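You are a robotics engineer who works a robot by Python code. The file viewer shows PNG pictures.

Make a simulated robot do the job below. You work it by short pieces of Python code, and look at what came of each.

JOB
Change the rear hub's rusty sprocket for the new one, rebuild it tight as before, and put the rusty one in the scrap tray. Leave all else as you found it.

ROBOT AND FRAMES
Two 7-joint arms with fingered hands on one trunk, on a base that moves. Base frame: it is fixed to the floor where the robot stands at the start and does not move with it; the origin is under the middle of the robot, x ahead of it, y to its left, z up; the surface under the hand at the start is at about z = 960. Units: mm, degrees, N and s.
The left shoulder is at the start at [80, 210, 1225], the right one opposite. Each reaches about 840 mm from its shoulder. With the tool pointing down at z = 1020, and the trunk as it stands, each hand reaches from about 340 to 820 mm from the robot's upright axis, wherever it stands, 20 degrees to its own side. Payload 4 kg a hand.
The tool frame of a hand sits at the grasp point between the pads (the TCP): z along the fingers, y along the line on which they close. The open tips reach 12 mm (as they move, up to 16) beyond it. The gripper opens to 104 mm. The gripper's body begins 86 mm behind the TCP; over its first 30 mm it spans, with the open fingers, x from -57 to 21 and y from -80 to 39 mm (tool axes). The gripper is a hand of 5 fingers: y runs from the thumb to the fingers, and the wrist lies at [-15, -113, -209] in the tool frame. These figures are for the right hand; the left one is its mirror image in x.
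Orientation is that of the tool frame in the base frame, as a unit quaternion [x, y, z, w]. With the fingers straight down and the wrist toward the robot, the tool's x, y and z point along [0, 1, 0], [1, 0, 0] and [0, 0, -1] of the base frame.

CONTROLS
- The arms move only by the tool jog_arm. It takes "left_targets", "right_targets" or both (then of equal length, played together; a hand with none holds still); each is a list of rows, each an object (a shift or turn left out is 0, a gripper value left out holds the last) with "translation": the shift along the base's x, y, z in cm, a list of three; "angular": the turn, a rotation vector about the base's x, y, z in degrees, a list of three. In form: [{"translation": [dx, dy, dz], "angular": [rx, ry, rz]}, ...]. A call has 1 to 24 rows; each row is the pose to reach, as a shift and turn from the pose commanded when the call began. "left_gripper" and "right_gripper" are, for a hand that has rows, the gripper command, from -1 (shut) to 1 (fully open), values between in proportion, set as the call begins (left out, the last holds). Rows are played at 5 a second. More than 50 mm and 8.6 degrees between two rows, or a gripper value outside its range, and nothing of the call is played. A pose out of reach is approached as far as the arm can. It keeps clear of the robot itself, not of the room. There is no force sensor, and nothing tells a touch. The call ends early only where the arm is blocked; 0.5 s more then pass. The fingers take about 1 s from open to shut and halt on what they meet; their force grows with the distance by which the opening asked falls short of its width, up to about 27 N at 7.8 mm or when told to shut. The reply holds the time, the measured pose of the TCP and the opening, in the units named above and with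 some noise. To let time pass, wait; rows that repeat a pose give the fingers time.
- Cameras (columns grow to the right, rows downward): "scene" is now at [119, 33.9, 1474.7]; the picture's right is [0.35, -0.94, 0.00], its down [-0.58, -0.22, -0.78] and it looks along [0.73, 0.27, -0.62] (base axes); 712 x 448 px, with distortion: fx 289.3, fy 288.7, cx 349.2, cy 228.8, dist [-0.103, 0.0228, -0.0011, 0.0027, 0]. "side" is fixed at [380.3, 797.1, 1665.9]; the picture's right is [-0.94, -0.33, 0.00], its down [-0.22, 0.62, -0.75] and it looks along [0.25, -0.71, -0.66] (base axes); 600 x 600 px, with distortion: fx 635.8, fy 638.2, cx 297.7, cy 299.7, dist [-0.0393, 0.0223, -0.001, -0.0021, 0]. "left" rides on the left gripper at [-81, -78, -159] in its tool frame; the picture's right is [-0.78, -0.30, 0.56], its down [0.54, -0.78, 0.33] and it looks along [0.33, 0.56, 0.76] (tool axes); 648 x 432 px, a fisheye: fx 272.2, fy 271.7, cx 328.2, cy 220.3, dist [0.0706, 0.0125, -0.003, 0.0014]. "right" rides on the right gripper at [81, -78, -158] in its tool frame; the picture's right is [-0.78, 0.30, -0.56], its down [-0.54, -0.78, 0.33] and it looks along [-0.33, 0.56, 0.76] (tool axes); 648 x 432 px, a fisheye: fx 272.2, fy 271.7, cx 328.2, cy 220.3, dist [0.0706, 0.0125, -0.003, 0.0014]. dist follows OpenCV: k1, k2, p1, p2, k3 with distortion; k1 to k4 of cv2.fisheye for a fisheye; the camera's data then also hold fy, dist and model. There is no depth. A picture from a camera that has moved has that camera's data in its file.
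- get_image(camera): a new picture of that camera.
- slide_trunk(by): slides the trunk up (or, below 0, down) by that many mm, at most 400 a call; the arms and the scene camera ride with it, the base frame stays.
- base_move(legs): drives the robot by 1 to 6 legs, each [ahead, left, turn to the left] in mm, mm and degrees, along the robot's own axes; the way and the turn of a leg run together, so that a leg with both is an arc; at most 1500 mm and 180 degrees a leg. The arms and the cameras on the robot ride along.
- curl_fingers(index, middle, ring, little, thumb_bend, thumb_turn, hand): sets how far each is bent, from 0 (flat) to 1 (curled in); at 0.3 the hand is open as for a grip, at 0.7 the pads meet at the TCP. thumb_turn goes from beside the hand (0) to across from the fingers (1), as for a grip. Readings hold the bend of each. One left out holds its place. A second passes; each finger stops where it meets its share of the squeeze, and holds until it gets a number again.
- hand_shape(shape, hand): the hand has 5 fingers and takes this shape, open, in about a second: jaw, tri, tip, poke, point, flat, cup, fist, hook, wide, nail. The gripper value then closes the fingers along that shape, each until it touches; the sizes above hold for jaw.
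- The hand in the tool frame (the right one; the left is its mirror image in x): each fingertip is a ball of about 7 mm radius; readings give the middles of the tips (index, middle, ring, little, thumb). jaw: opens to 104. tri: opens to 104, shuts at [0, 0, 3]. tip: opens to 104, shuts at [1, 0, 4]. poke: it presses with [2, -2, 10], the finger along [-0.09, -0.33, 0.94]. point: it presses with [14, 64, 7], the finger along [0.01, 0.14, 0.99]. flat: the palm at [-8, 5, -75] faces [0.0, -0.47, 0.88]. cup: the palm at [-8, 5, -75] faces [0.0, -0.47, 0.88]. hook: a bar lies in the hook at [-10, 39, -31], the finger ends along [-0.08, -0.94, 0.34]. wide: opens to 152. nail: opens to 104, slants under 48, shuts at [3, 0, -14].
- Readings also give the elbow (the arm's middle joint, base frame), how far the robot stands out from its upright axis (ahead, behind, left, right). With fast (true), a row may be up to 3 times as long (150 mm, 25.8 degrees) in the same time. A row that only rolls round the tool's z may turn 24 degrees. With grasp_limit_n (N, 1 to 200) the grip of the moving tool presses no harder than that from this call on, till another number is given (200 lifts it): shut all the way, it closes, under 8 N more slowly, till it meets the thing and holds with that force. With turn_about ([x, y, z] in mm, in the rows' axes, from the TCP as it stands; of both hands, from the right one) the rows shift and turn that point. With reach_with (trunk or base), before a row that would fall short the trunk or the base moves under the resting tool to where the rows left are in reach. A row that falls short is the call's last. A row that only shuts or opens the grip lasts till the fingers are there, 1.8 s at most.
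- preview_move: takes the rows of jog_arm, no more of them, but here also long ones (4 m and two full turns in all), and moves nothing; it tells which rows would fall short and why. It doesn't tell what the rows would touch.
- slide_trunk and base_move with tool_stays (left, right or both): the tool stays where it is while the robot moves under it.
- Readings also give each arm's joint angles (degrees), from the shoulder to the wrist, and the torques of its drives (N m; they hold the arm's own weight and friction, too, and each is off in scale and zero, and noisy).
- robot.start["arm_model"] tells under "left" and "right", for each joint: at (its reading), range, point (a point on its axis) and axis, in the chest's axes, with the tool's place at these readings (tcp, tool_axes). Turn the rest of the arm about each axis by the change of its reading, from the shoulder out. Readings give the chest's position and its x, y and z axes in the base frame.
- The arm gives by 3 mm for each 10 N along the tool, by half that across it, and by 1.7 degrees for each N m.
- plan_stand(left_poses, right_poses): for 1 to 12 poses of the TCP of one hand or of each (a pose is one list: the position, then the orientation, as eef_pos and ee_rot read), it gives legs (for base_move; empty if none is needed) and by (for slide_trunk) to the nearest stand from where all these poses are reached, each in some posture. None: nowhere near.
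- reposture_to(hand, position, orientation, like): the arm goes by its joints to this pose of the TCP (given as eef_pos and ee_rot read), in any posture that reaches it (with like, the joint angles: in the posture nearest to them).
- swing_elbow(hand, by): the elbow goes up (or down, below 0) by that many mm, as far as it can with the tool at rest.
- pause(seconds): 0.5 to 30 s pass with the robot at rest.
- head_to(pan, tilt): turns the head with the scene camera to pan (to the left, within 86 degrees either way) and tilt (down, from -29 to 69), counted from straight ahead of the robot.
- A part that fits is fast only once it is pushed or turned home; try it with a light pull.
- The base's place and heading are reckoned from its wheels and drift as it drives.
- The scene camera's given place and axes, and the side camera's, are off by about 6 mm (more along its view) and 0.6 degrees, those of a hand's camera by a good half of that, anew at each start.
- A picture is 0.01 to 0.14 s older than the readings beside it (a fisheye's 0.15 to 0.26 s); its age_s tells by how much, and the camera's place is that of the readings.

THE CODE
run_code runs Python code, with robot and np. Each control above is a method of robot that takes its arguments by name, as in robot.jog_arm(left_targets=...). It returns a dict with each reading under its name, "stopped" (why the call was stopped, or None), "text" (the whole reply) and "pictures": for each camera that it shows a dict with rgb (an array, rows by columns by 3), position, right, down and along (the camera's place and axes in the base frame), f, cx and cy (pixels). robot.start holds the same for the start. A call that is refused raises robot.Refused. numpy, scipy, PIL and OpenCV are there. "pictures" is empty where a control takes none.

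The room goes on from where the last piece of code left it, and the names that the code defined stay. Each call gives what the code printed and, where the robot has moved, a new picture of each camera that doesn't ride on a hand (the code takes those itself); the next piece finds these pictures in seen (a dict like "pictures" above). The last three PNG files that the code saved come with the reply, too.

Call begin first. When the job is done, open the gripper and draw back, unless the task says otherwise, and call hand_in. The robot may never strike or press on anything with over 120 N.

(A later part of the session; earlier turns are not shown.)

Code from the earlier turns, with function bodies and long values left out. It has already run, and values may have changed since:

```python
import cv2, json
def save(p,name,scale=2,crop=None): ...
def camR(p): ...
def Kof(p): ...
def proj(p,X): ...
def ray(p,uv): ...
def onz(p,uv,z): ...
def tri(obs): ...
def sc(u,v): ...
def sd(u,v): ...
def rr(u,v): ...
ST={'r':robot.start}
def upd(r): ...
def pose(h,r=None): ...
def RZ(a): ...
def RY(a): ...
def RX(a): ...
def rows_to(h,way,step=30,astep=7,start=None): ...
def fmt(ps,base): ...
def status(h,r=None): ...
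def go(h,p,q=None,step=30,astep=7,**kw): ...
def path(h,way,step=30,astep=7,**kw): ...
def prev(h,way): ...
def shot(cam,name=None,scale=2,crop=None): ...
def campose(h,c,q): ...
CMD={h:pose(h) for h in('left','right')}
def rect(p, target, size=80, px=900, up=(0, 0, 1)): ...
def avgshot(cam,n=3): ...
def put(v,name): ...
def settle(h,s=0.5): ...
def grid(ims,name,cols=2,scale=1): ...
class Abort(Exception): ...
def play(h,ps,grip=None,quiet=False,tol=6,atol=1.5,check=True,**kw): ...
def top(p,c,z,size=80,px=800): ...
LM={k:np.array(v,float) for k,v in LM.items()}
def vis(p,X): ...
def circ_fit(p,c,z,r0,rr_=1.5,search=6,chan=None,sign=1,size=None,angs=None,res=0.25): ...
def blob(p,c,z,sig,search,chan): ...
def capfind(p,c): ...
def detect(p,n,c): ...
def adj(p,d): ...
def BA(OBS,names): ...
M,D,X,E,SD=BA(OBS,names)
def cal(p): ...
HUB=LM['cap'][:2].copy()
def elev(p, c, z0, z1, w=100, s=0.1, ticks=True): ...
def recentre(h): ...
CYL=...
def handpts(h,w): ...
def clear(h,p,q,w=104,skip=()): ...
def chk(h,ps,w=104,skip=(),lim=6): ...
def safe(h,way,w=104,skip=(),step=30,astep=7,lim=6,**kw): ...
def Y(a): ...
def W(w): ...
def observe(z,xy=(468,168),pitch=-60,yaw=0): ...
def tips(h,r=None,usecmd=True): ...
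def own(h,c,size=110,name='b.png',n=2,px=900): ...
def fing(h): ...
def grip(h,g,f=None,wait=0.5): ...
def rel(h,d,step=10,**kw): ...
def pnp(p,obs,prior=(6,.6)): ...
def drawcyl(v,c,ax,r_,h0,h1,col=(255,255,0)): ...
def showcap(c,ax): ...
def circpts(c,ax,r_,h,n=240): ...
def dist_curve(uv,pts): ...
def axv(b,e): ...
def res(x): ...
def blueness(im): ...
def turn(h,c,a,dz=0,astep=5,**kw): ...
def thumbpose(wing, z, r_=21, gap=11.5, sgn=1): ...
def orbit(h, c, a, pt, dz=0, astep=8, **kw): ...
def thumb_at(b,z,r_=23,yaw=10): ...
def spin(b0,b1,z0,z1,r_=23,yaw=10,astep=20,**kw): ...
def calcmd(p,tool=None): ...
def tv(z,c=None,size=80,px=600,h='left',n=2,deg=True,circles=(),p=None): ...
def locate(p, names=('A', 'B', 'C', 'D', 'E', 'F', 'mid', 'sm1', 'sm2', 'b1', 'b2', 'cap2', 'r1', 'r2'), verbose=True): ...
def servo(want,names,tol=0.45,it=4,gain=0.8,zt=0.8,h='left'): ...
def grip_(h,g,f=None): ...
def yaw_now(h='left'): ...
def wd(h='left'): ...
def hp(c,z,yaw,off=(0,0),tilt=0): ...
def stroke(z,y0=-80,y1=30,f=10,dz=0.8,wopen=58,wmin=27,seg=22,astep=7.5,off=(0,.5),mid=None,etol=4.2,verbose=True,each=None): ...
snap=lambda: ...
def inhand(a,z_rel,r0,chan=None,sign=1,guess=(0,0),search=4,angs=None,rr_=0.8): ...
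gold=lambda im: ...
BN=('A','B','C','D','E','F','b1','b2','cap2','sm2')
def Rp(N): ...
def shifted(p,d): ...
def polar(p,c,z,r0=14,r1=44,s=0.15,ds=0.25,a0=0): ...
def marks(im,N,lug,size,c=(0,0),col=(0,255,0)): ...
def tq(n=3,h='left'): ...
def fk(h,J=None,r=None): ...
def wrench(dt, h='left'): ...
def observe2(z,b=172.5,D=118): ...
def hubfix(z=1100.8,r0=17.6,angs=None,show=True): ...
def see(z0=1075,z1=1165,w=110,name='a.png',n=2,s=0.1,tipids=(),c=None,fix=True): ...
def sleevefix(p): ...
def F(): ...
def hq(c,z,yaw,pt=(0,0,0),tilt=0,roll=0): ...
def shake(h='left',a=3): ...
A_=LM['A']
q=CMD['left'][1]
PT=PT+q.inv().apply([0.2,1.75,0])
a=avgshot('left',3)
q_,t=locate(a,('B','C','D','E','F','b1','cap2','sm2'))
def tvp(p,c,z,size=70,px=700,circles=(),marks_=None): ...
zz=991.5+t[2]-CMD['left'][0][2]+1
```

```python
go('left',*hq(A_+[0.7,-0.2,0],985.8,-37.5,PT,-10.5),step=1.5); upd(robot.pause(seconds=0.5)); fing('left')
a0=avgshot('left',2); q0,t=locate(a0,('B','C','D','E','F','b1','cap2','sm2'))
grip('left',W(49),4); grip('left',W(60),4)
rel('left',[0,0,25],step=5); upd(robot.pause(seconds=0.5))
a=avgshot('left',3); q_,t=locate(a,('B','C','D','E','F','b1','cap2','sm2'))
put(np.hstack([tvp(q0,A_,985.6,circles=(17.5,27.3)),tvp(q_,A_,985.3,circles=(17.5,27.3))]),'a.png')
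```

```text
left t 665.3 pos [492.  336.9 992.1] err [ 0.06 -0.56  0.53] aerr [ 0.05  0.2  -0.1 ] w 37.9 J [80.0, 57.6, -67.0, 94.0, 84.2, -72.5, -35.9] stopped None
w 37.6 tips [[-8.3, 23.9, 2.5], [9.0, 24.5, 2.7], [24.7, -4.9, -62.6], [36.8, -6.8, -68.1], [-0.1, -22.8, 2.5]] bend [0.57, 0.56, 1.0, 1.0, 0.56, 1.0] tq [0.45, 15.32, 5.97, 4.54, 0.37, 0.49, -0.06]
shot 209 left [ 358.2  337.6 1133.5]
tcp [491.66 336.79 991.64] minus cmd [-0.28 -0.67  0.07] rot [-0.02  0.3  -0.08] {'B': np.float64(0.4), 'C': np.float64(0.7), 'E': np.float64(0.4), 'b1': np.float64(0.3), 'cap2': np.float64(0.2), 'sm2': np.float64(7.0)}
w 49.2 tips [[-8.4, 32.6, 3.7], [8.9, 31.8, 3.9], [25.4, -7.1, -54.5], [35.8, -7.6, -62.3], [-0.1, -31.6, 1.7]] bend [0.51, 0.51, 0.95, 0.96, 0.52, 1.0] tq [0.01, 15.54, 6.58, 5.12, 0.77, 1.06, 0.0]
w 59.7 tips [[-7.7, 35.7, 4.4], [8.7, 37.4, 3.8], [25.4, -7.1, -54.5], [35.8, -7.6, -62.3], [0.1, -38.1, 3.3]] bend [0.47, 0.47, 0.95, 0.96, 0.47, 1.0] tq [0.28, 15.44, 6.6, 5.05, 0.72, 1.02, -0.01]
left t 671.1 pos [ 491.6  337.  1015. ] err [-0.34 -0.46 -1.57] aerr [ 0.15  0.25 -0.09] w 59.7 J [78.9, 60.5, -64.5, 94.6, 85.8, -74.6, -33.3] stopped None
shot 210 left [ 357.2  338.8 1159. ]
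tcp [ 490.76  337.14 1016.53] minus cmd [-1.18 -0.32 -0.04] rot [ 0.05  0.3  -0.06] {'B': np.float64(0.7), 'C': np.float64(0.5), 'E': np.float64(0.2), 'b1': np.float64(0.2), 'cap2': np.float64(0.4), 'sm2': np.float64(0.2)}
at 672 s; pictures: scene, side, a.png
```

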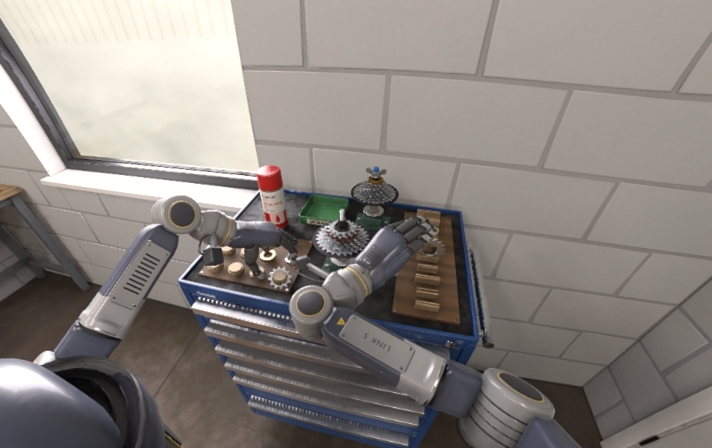

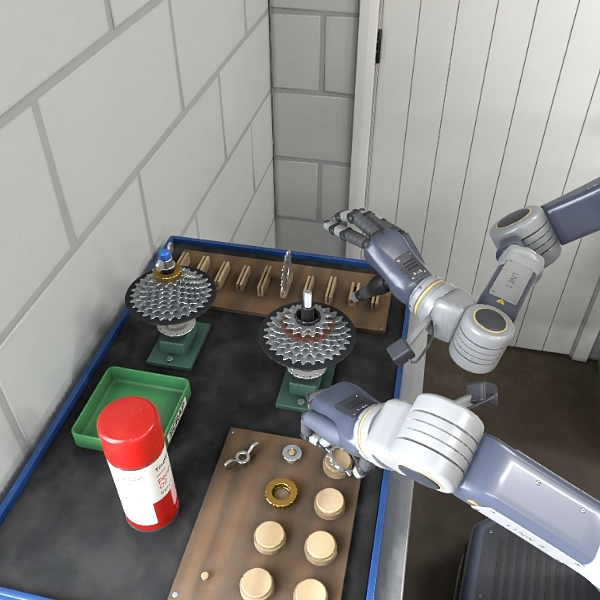

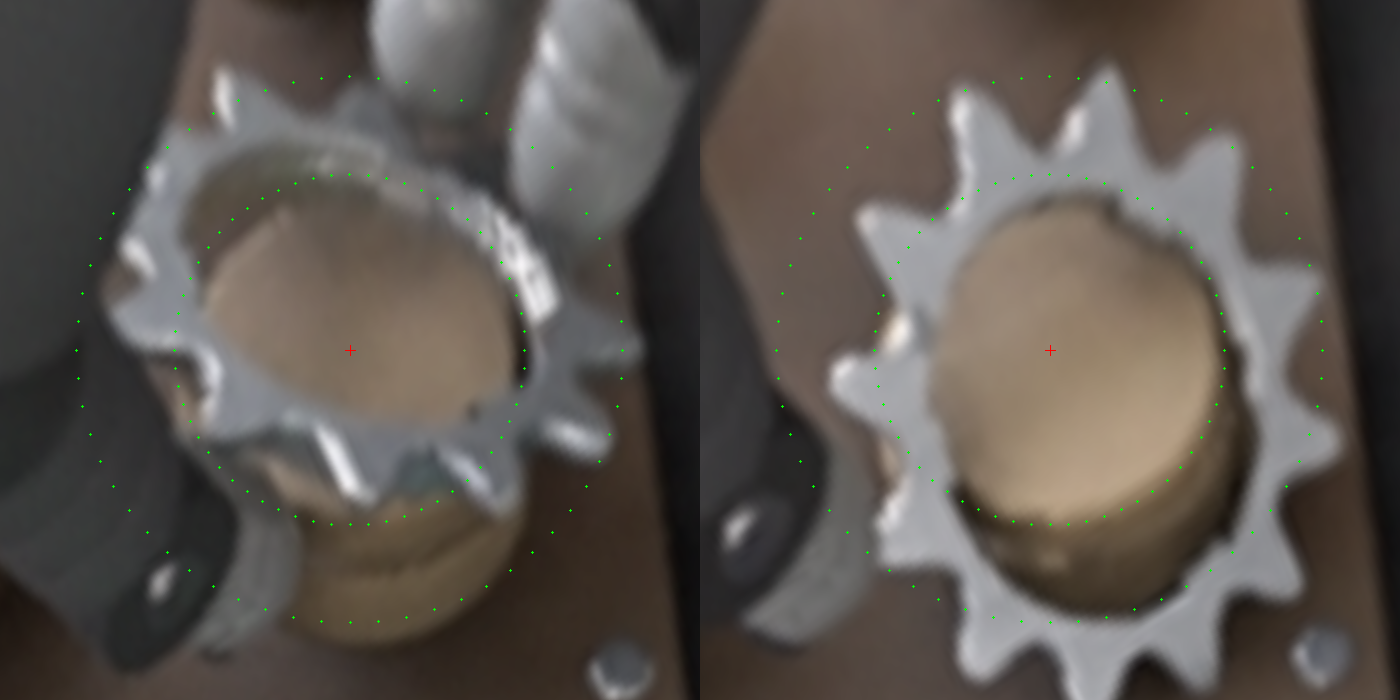

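```python
go('left',*hq(A_+[15,25,0],1060,-37.5,PT,0),step=10); upd(robot.pause(seconds=0.5))
v1=own('left',np.r_[A_[:2],982],90,None,3,700)
s=cal(avgshot('side',3)); v2=rect(s,np.r_[A_[:2],982],90,700)
s=cal(avgshot('scene',3)) if 'scene' in M else avgshot('scene',3); v3=rect(s,np.r_[A_[:2],982],120,700)
put(np.hstack([v1['rgb'],v2['rgb']]),'a.png'); put(v3,'b.png')
p=shot('right','c.png',1.5)
```

```text
left t 673.2 pos [ 505.8  362.6 1064.8] err [-1.3   0.6  -1.23] aerr [-0.31  0.1  -0.04] w 59.7 J [70.8, 75.3, -61.6, 84.7, 89.6, -83.4, -28.7] stopped None
shot 211 left [ 393.4  347.2 1223.1]
shot 212 side [ 380.3  797.1 1665.9]
shot 213 scene [ 118.7   34.7 1475. ]
shot 214 right [ 458.2  231.7 1100.8]
at 674 s; pictures: scene, side, a.png, b.png, c.png
```

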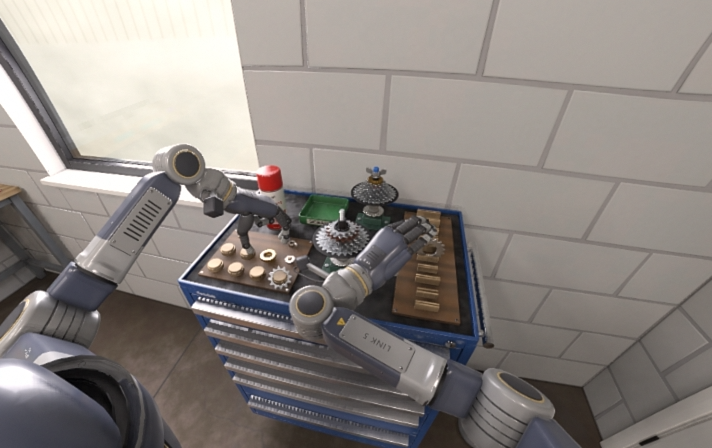

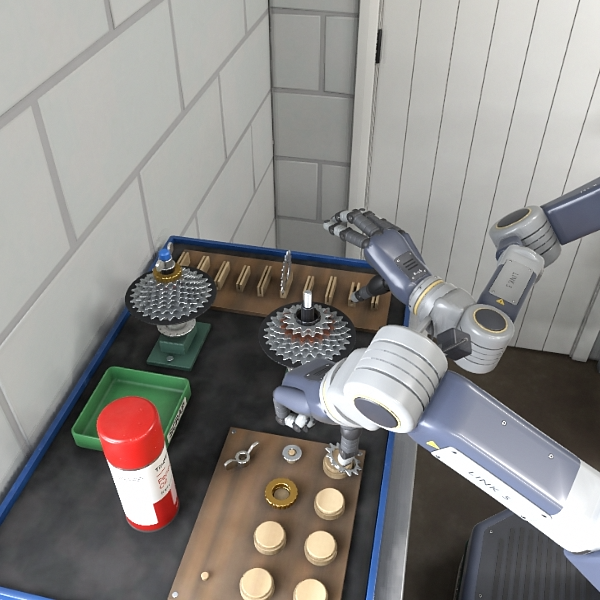

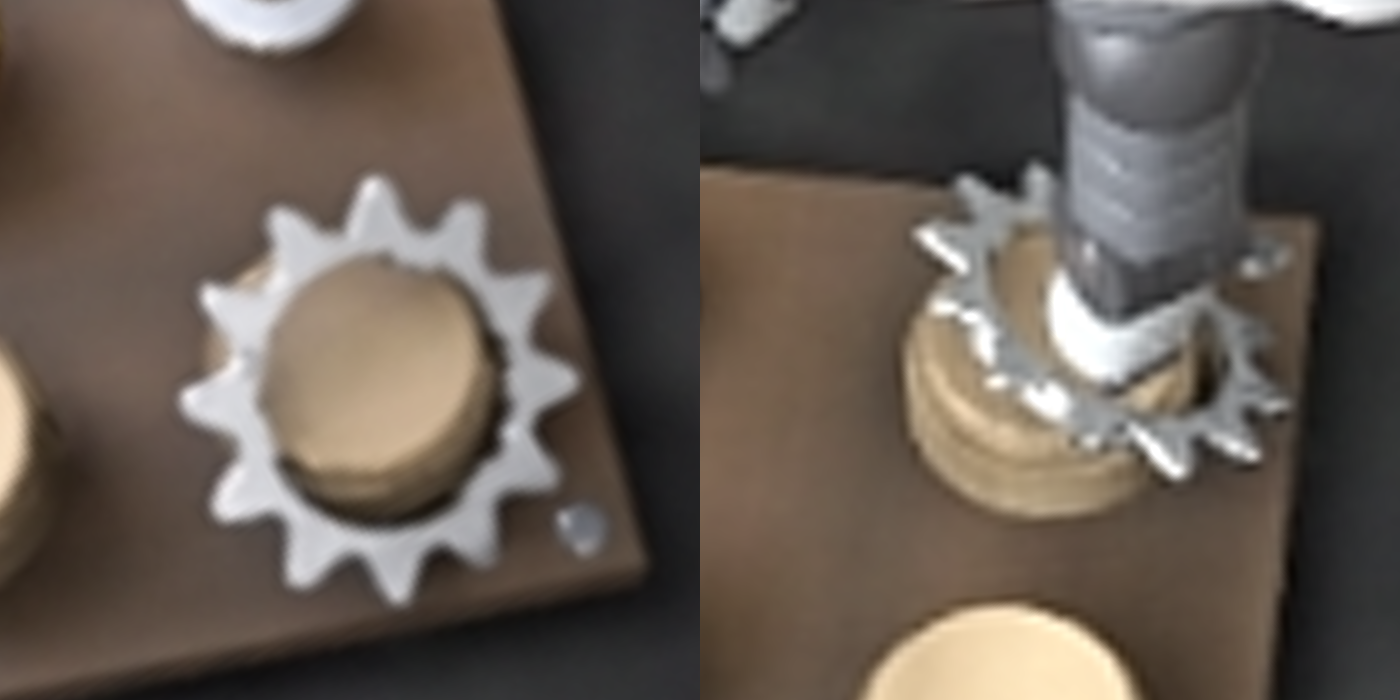

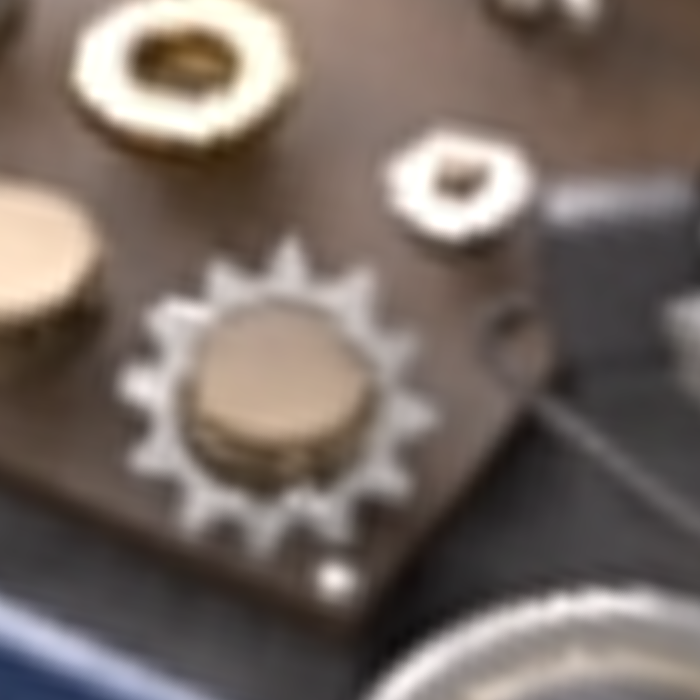

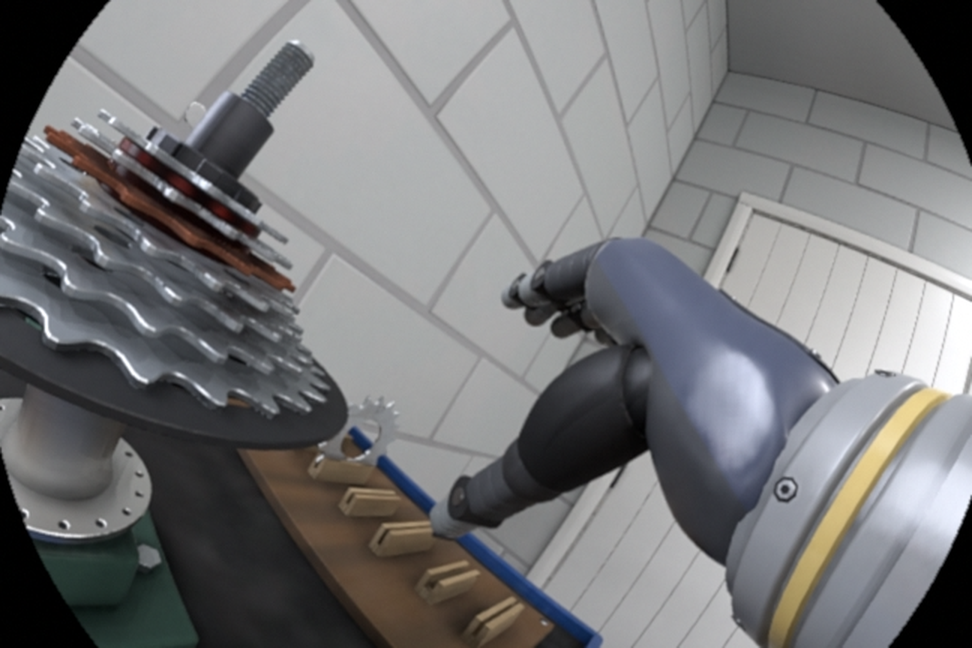

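```python
CYL['s1']=(490,333,30,995)
grip_('left',W(60),4)
safe('left',[hp((520,330),1165,-50),hp(HUB,1165,-96,(0.3,-0.5),-1.8)],w=60,skip=['hub2'],quiet=True)
go('left',*hp(HUB,1108,-96,(0.3,-0.5),-1.8),step=10,quiet=True)
go('left',*hp(HUB,1102,-96,(0.3,-0.5),-1.8),step=2); upd(robot.pause(seconds=0.5)); fing('left')
im=see(1078,1125,100,'a.png',tipids=(0,1,4))
put(tv(1096.8,size=90,px=900,circles=(17.3,29.3)),'b.png')
```

```text
left t 680.0 pos [ 578.   214.  1100.8] err [ 0.39  0.02 -1.22] aerr [-0.05 -0.21  0.04] w 59.7 J [32.2, 87.9, -59.4, 44.2, 105.7, -103.8, -77.0] stopped None
w 59.7 tips [[-8.1, 37.3, 4.6], [8.7, 37.4, 3.8], [25.4, -7.1, -54.5], [35.8, -7.6, -62.3], [0.1, -38.1, 3.3]] bend [0.47, 0.47, 0.95, 0.96, 0.47, 1.0] tq [-0.05, 23.72, 5.43, 3.36, 1.07, 0.3, -0.02]
shot 215 right [ 458.2  231.7 1100.8]
shot 216 left [ 506.2  305.7 1258. ]
at 681 s; pictures: scene, side, a.png, b.png
```

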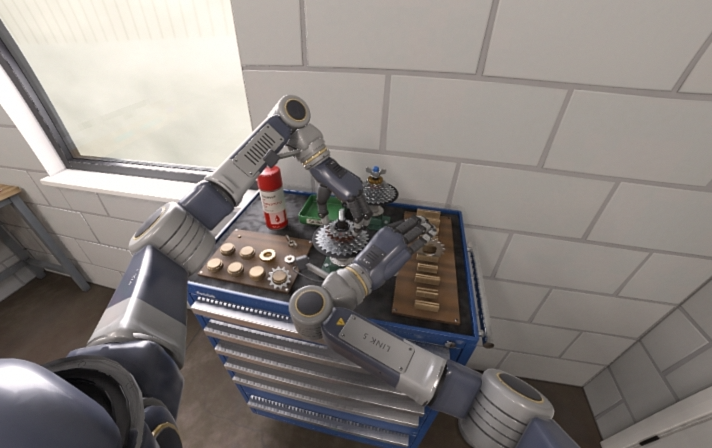

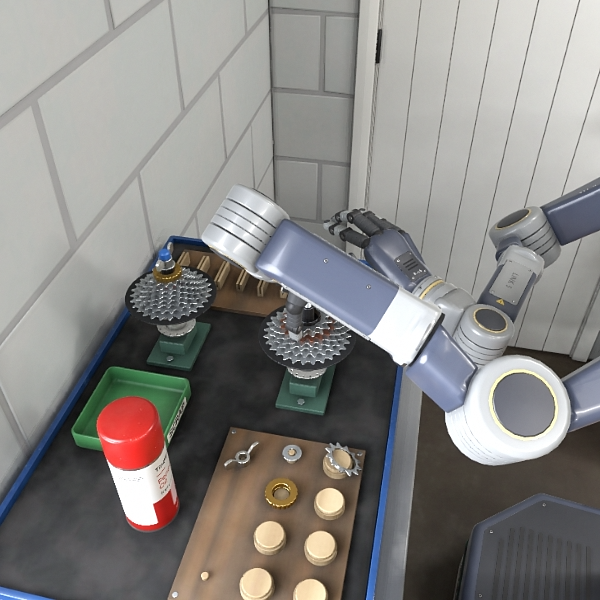

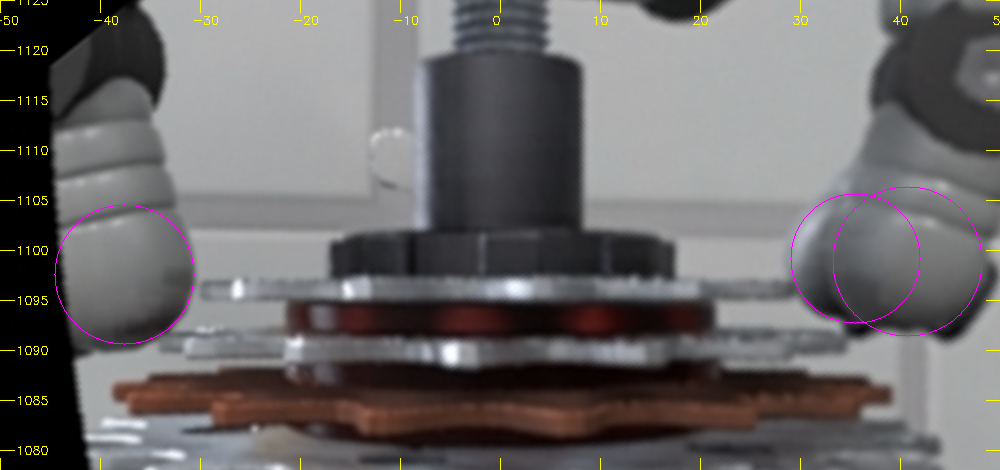

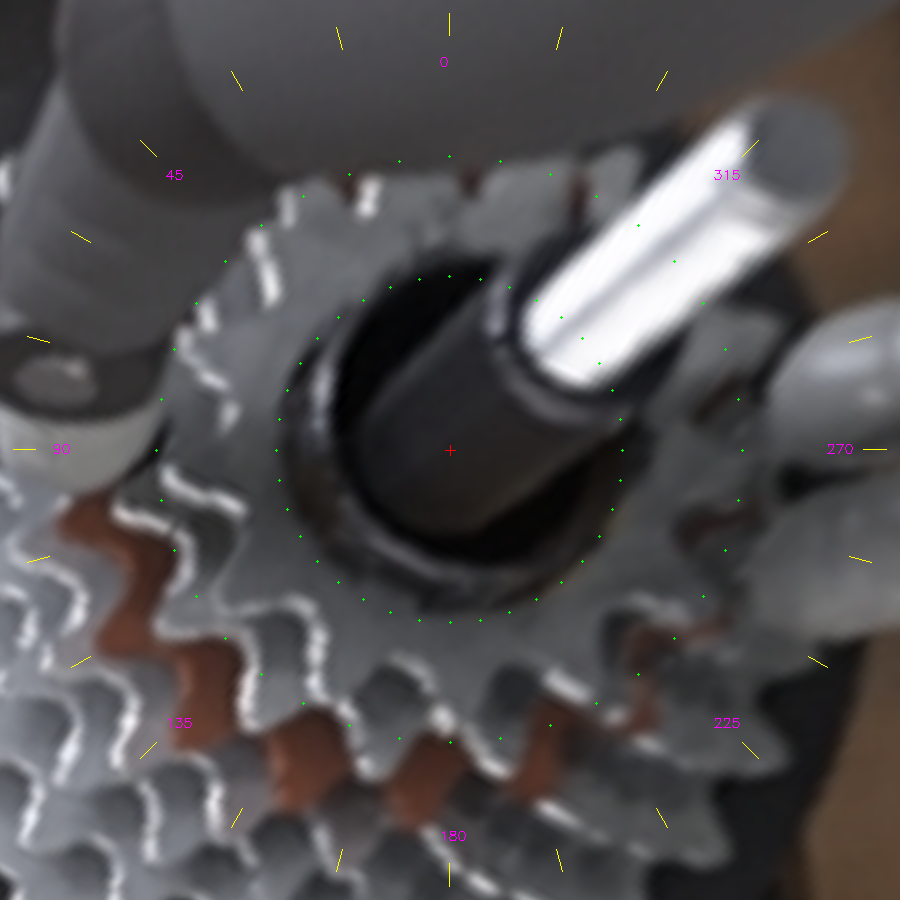

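```python
go('left',*hp(HUB,1100.0,-96,(0.3,-0.5),-0.8),step=1,quiet=True); upd(robot.pause(seconds=0.5)); T0=np.array(ST['r']['left_joint torques'])
ims=[]
grip('left',-1,4); F(); ims.append(see(1083,1113,90,None,n=1,tipids=(0,1,4)))
for k in range(3):
    rel('left',[0,0,1.3],quiet=True); upd(robot.pause(seconds=0.5)); fing('left'); ims.append(see(1083,1113,90,None,n=1,tipids=(0,1,4)))
put(np.vstack(ims),'a.png')
```

```text
w 54.0 tips [[-9.3, 31.4, 3.9], [9.3, 32.6, 4.7], [25.3, -7.3, -61.2], [36.4, -6.8, -67.3], [0.4, -36.9, 2.8]] bend [0.51, 0.51, 0.99, 1.0, 0.47, 1.0] tq [0.05, 21.87, 4.3, 2.95, 0.58, 0.19, -0.04]
F [-0.09  0.55 -3.59] M [ 0.02  0.02 -0.01]
shot 217 right [ 457.9  231.7 1100.9]
w 49.7 tips [[-9.1, 29.8, 4.2], [9.4, 31.3, 3.9], [25.5, -6.0, -62.6], [36.3, -5.7, -68.3], [0.1, -33.8, 2.9]] bend [0.52, 0.51, 1.0, 1.0, 0.5, 1.0] tq [0.57, 21.08, 4.38, 2.78, 0.56, -0.02, 0.01]
shot 218 right [ 458.1  231.5 1100.9]
w 49.0 tips [[-8.3, 29.6, 4.3], [9.4, 31.3, 3.9], [25.5, -6.0, -62.6], [36.3, -5.7, -68.3], [0.1, -33.8, 2.9]] bend [0.52, 0.51, 1.0, 1.0, 0.51, 1.0] tq [0.78, 23.41, 5.04, 2.65, 0.41, 0.29, -0.08]
shot 219 right [ 458.   231.4 1100.9]
w 48.6 tips [[-8.3, 29.6, 4.3], [9.4, 31.3, 3.9], [25.5, -6.0, -62.6], [36.3, -5.7, -68.3], [0.1, -33.8, 2.9]] bend [0.52, 0.51, 1.0, 1.0, 0.51, 1.0] tq [1.06, 24.05, 5.27, 2.66, 0.46, 0.36, -0.09]
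shot 220 right [ 458.1  231.4 1100.9]
at 687 s; pictures: scene, side, a.png
```

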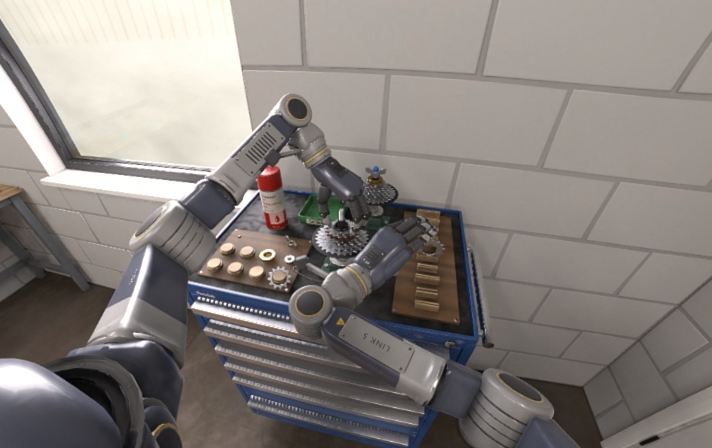

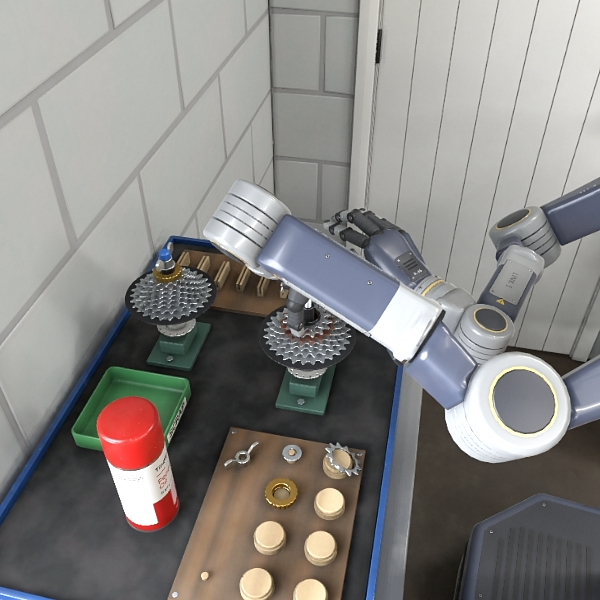

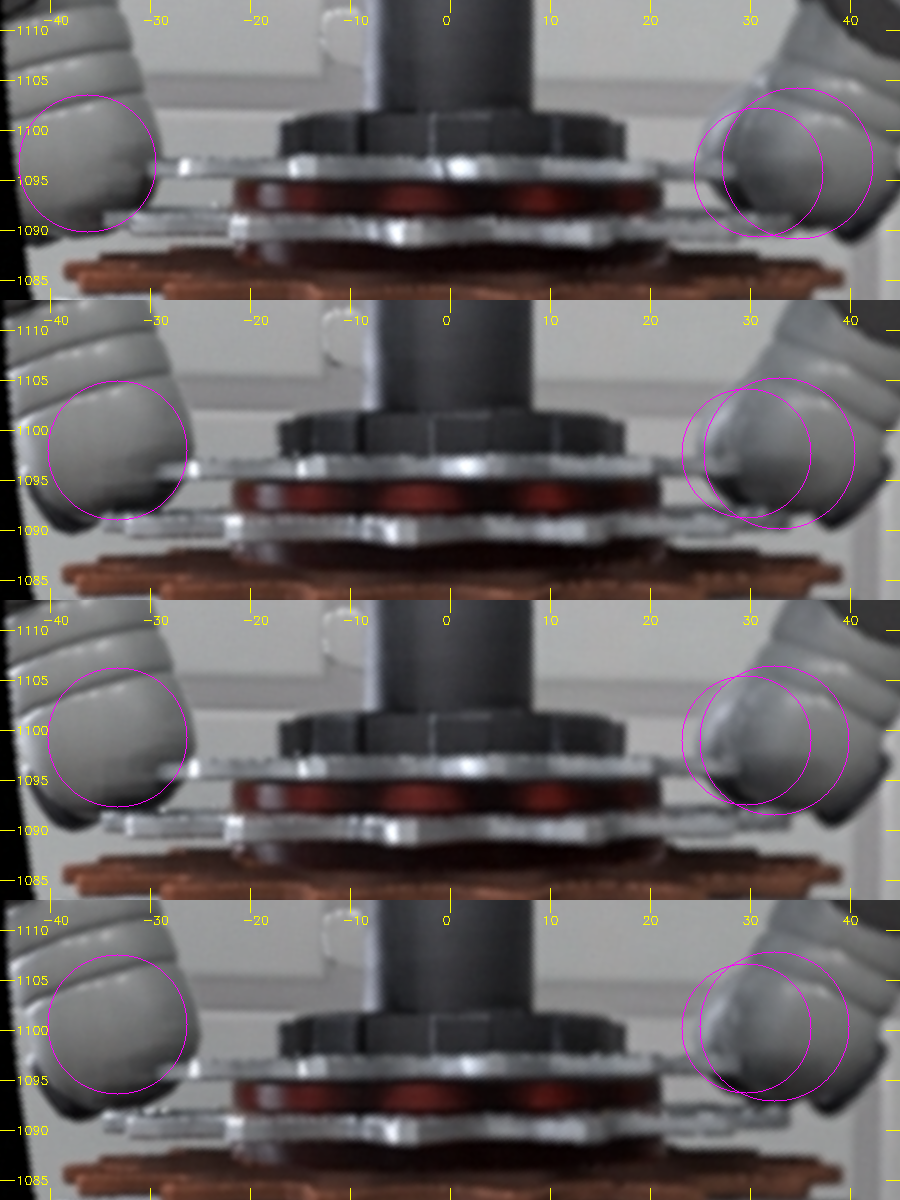

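```python
ims=[]
for k in range(3):
    rel('left',[0,0,1.3],quiet=True); upd(robot.pause(seconds=0.5)); fing('left'); F(); ims.append(see(1083,1113,90,None,n=1,tipids=(0,1,4)))
put(np.vstack(ims),'a.png')
```

```text
w 40.4 tips [[-10.0, 24.9, 2.8], [8.9, 26.7, 3.8], [25.5, -6.0, -62.6], [36.3, -5.7, -68.3], [-0.5, -27.9, 2.6]] bend [0.57, 0.54, 1.0, 1.0, 0.53, 1.0] tq [0.58, 22.3, 4.05, 2.42, 0.27, 0.13, -0.16]
F [ 0.7   2.03 -3.77] M [ 0.03  0.04 -0.12]
shot 221 right [ 458.   231.3 1100.8]
w 39.8 tips [[-10.0, 24.9, 2.8], [9.1, 26.6, 5.4], [25.5, -6.0, -62.6], [36.3, -5.7, -68.3], [-0.2, -27.0, 1.1]] bend [0.57, 0.54, 1.0, 1.0, 0.53, 1.0] tq [1.02, 23.04, 5.24, 2.95, 0.37, 0.35, -0.08]
F [ 1.08  2.49 -0.71] M [ 0.05 -0.01 -0.01]
shot 222 right [ 458.1  231.4 1100.9]
w 39.6 tips [[-10.0, 24.9, 2.8], [8.6, 27.5, 3.2], [25.5, -6.0, -62.6], [36.3, -5.7, -68.3], [0.1, -26.9, 3.4]] bend [0.57, 0.54, 1.0, 1.0, 0.53, 1.0] tq [0.57, 23.76, 5.56, 2.51, 0.54, 0.74, -0.13]
F [2.84 1.84 0.18] M [ 0.03  0.03 -0.03]
shot 223 right [ 458.   231.6 1100.9]
at 690 s; pictures: scene, side, a.png
```

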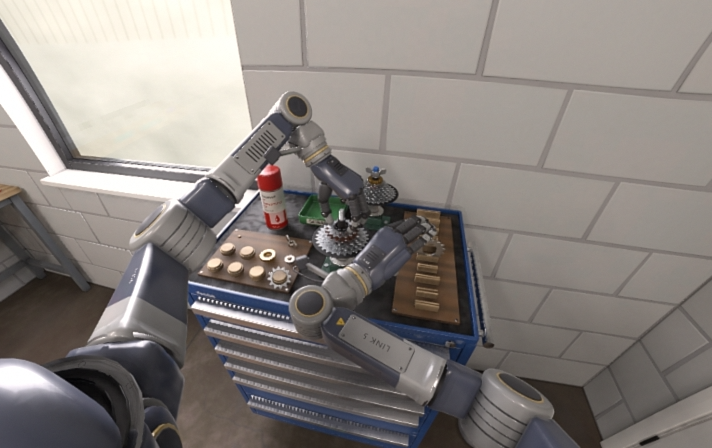

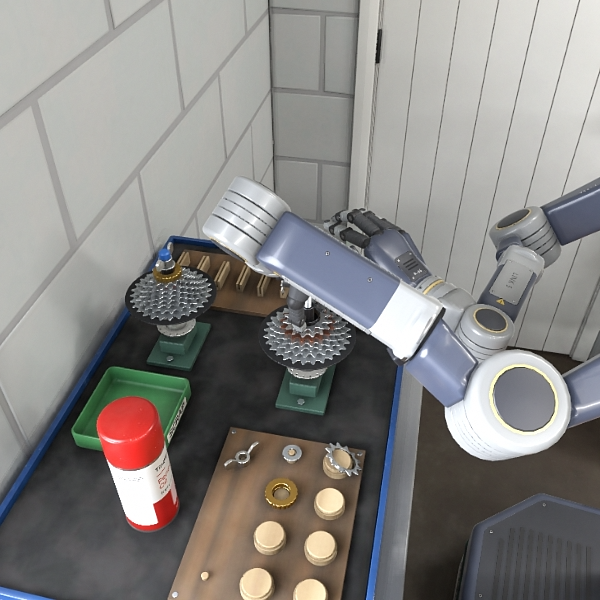

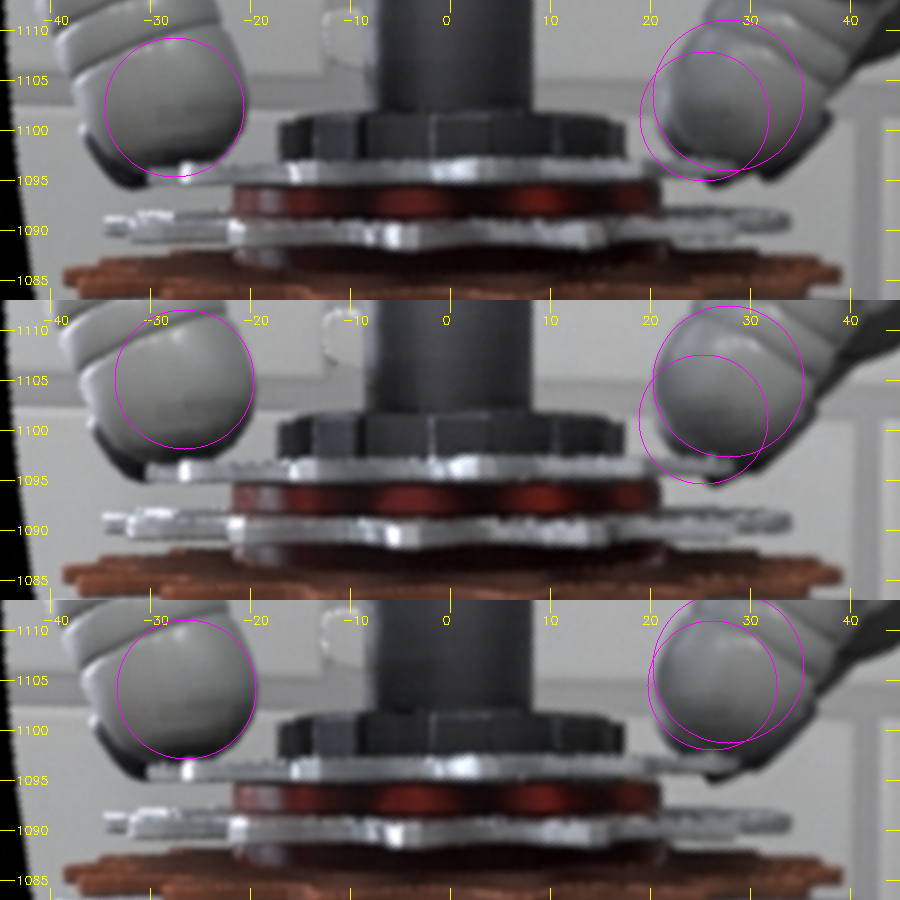

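```python
ims=[]
for k in range(3):
    rel('left',[0,0,1.5],quiet=True); upd(robot.pause(seconds=0.5)); fing('left'); F(); ims.append(see(1087,1117,90,None,n=1,tipids=(0,1,4)))
put(np.vstack(ims),'a.png')
```

```text
w 38.2 tips [[-8.3, 24.9, 4.2], [9.3, 26.9, 5.5], [25.5, -6.0, -62.6], [36.3, -5.7, -68.3], [0.1, -26.9, 3.4]] bend [0.56, 0.54, 1.0, 1.0, 0.55, 1.0] tq [0.96, 24.65, 5.65, 2.57, 0.58, 0.68, -0.05]
F [2.46 2.45 1.7 ] M [0.05 0.03 0.04]
shot 224 right [ 458.1  231.5 1100.9]
w 38.1 tips [[-8.3, 24.9, 4.2], [9.3, 26.9, 5.5], [25.5, -6.0, -62.6], [36.3, -5.7, -68.3], [0.1, -26.9, 3.4]] bend [0.56, 0.54, 1.0, 1.0, 0.55, 1.0] tq [1.11, 24.69, 5.79, 2.37, 0.51, 0.68, -0.09]
F [2.79 2.91 1.87] M [ 0.04  0.04 -0.  ]
shot 225 right [ 458.1  231.5 1100.9]
w 38.1 tips [[-8.3, 24.9, 4.2], [9.3, 26.9, 5.5], [25.5, -6.0, -62.6], [36.3, -5.7, -68.3], [0.1, -26.9, 3.4]] bend [0.56, 0.54, 1.0, 1.0, 0.55, 1.0] tq [0.97, 24.24, 5.55, 2.94, 0.61, 0.18, 0.0]
F [0.32 2.52 1.36] M [0.07 0.02 0.01]
shot 226 right [ 458.2  231.5 1100.8]
at 693 s; pictures: scene, side, a.png
```

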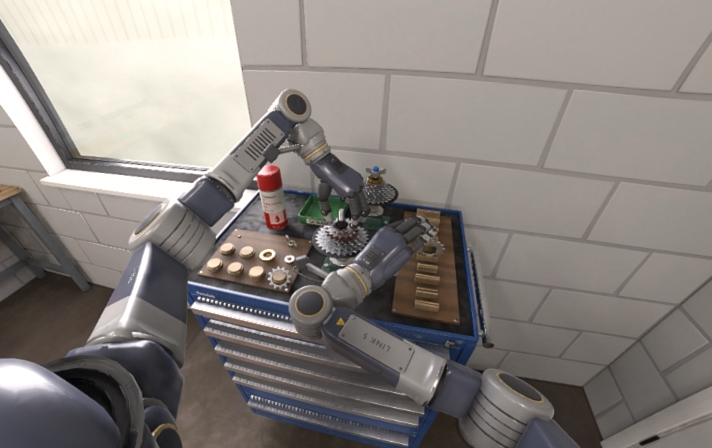

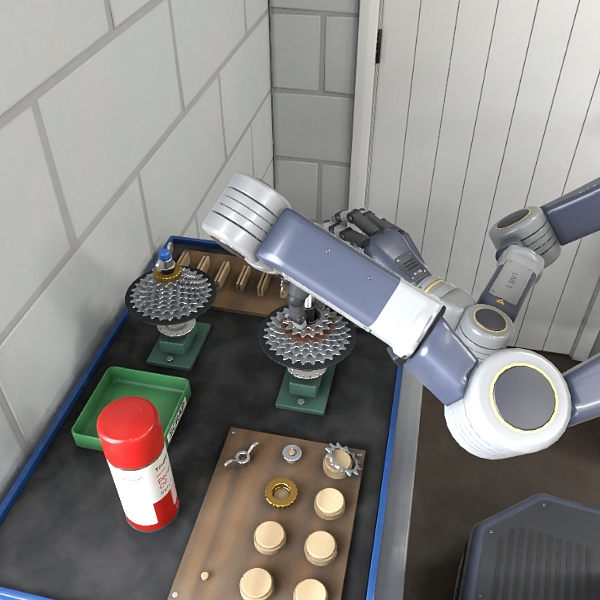

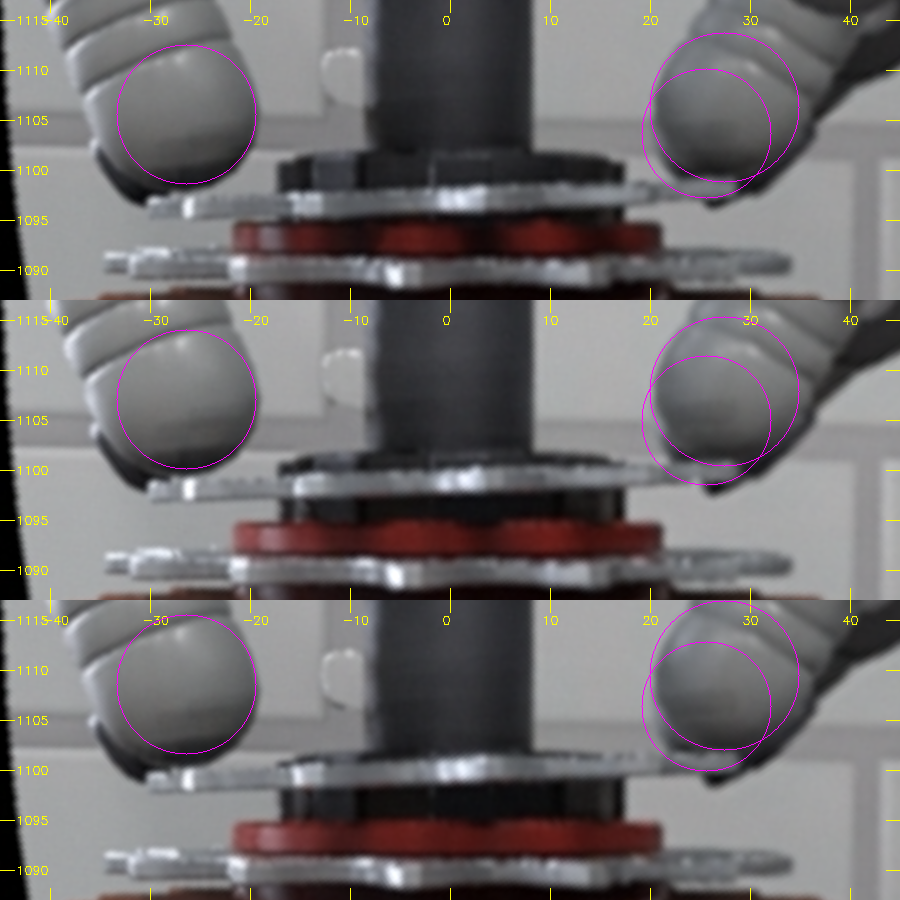

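```python
ims=[]
rel('left',[0,0,4],step=1.3,quiet=True); rel('left',[0,0,4],step=2,quiet=True); upd(robot.pause(seconds=0.5)); fing('left'); ims.append(see(1090,1122,90,None,n=2,tipids=(0,1,4)))
shake(a=4); shake(a=4); upd(robot.pause(seconds=5)); fing('left'); ims.append(see(1090,1122,90,None,n=2,tipids=(0,1,4)))
put(np.vstack(ims),'a.png'); print(CMD['left'][0])
put(tv(CMD['left'][0][2]-10,size=90,px=900,circles=(17.3,29.3)),'b.png')
```

```text
w 37.8 tips [[-8.1, 24.5, 3.7], [8.9, 25.9, 4.1], [25.5, -6.0, -62.6], [36.3, -5.7, -68.3], [0.1, -28.3, 2.6]] bend [0.57, 0.55, 1.0, 1.0, 0.55, 1.0] tq [0.3, 23.18, 5.21, 3.73, 1.02, 0.33, -0.03]
shot 227 right [ 458.2  231.7 1100.8]
w 37.8 tips [[-8.1, 24.5, 3.7], [8.9, 25.9, 4.1], [25.5, -6.0, -62.6], [36.3, -5.7, -68.3], [0.1, -28.3, 2.6]] bend [0.57, 0.55, 1.0, 1.0, 0.55, 1.0] tq [-0.09, 23.34, 5.32, 3.41, 1.06, 0.34, -0.04]
shot 228 right [ 458.2  231.7 1100.8]
[ 577.61  213.98 1120.31]
shot 229 left [ 503.5  304.1 1274.8]
at 705 s; pictures: scene, side, a.png, b.png
```

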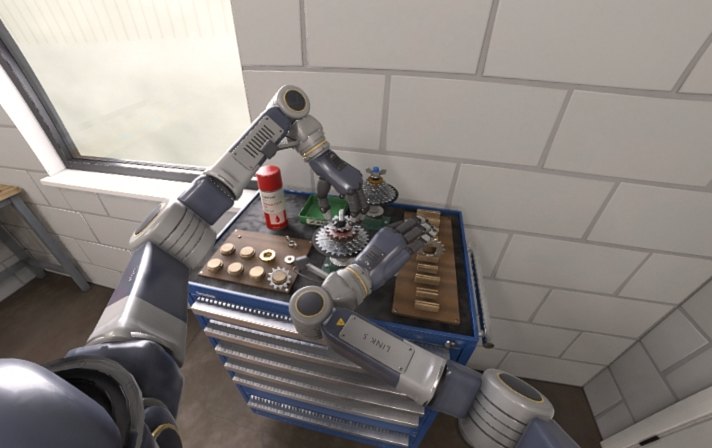

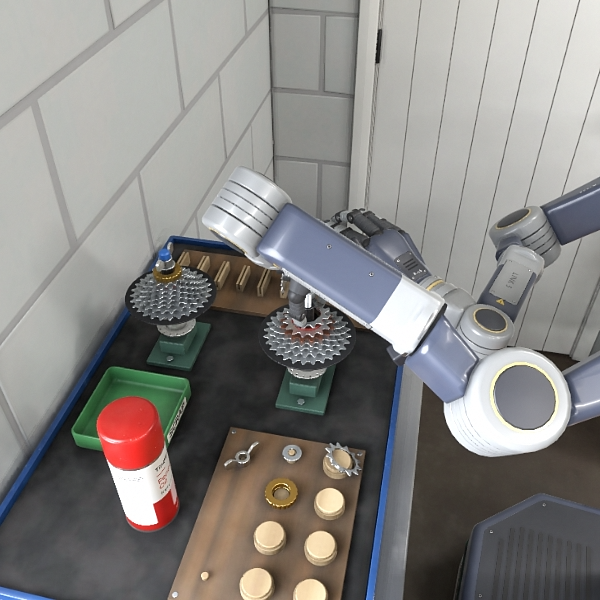

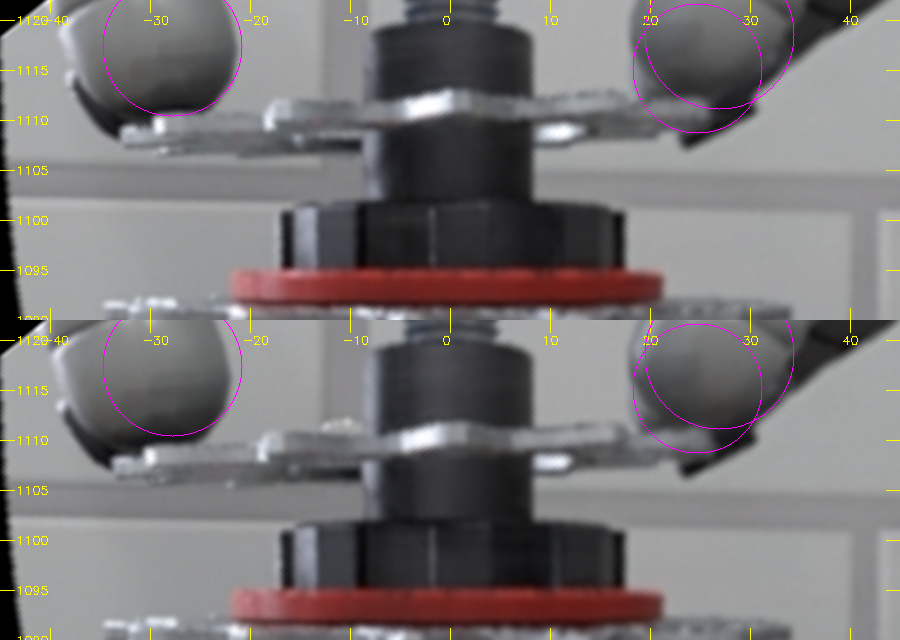

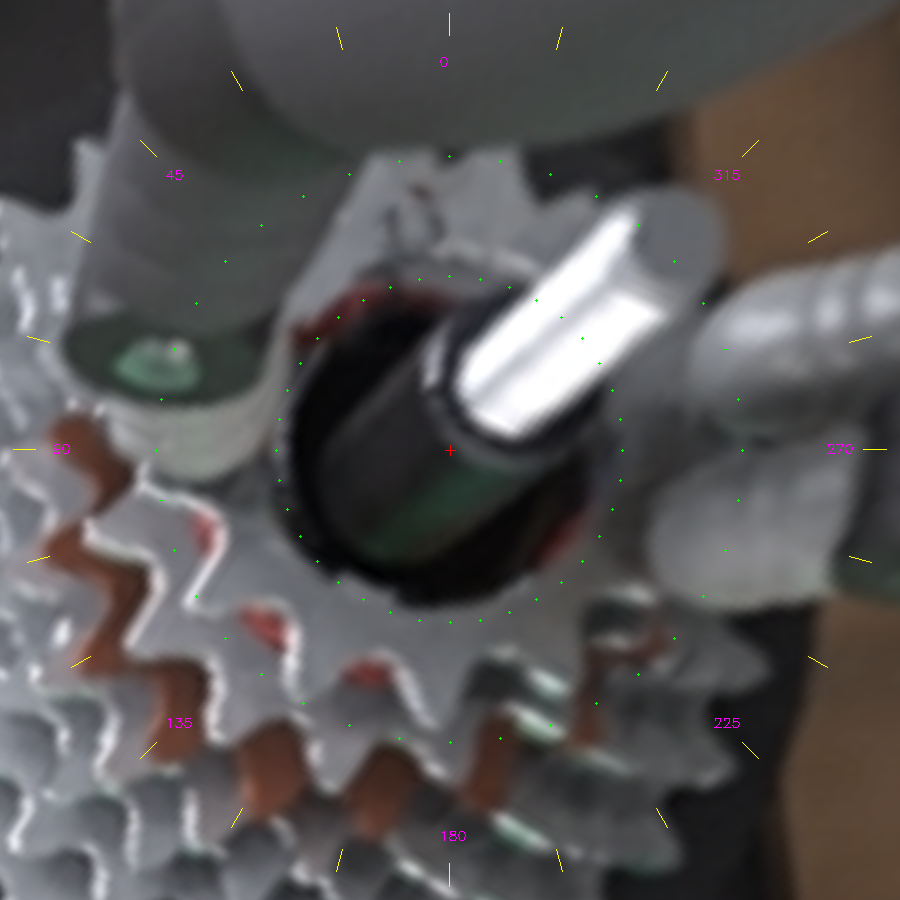

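```python
ims=[]
rel('left',[-1,-7,0],step=3,quiet=True); rel('left',[0,0,-4],step=2,quiet=True); upd(robot.pause(seconds=0.5)); T0=np.array(ST['r']['left_joint torques']); ims.append(see(1090,1118,90,None,n=1,tipids=(0,1,4)))
for k in range(2):
    rel('left',[0,0,-1.2],quiet=True); upd(robot.pause(seconds=0.5)); F(); fing('left'); ims.append(see(1090,1118,90,None,n=1,tipids=(0,1,4)))
rel('left',[0,0,4],step=2,quiet=True); upd(robot.pause(seconds=0.5)); F(); fing('left'); ims.append(see(1090,1118,90,None,n=2,tipids=(0,1,4)))
put(np.vstack(ims),'a.png'); print(CMD['left'][0])
```

```text
shot 230 right [ 458.2  231.8 1100.8]
F [-0.37 -0.16  0.78] M [ 0.06 -0.01  0.06]
w 37.8 tips [[-8.1, 24.5, 3.7], [8.9, 25.9, 4.1], [25.5, -6.0, -62.6], [36.3, -5.7, -68.3], [0.1, -28.3, 2.6]] bend [0.57, 0.55, 1.0, 1.0, 0.55, 1.0] tq [0.2, 23.36, 5.57, 3.58, 1.07, 0.35, -0.01]
shot 231 right [ 458.2  231.7 1100.8]
F [-0.9  -0.25 -2.54] M [ 0.01 -0.02  0.07]
w 37.8 tips [[-8.5, 22.4, 3.1], [8.9, 25.9, 4.1], [25.5, -6.0, -62.6], [36.3, -5.7, -68.3], [0.1, -28.3, 2.6]] bend [0.58, 0.55, 1.0, 1.0, 0.55, 1.0] tq [0.22, 21.6, 4.77, 3.38, 0.84, 0.21, -0.02]
shot 232 right [ 458.2  231.5 1100.8]
F [-0.43 -0.12  0.31] M [ 0.05 -0.    0.07]
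w 37.8 tips [[-8.5, 22.4, 3.1], [8.9, 25.9, 4.1], [25.5, -6.0, -62.6], [36.3, -5.7, -68.3], [0.1, -28.3, 2.6]] bend [0.58, 0.55, 1.0, 1.0, 0.55, 1.0] tq [0.19, 23.18, 5.47, 3.42, 1.02, 0.31, 0.0]
shot 233 right [ 458.2  231.7 1100.8]
[ 576.61  206.98 1117.91]
at 711 s; pictures: scene, side, a.png
```

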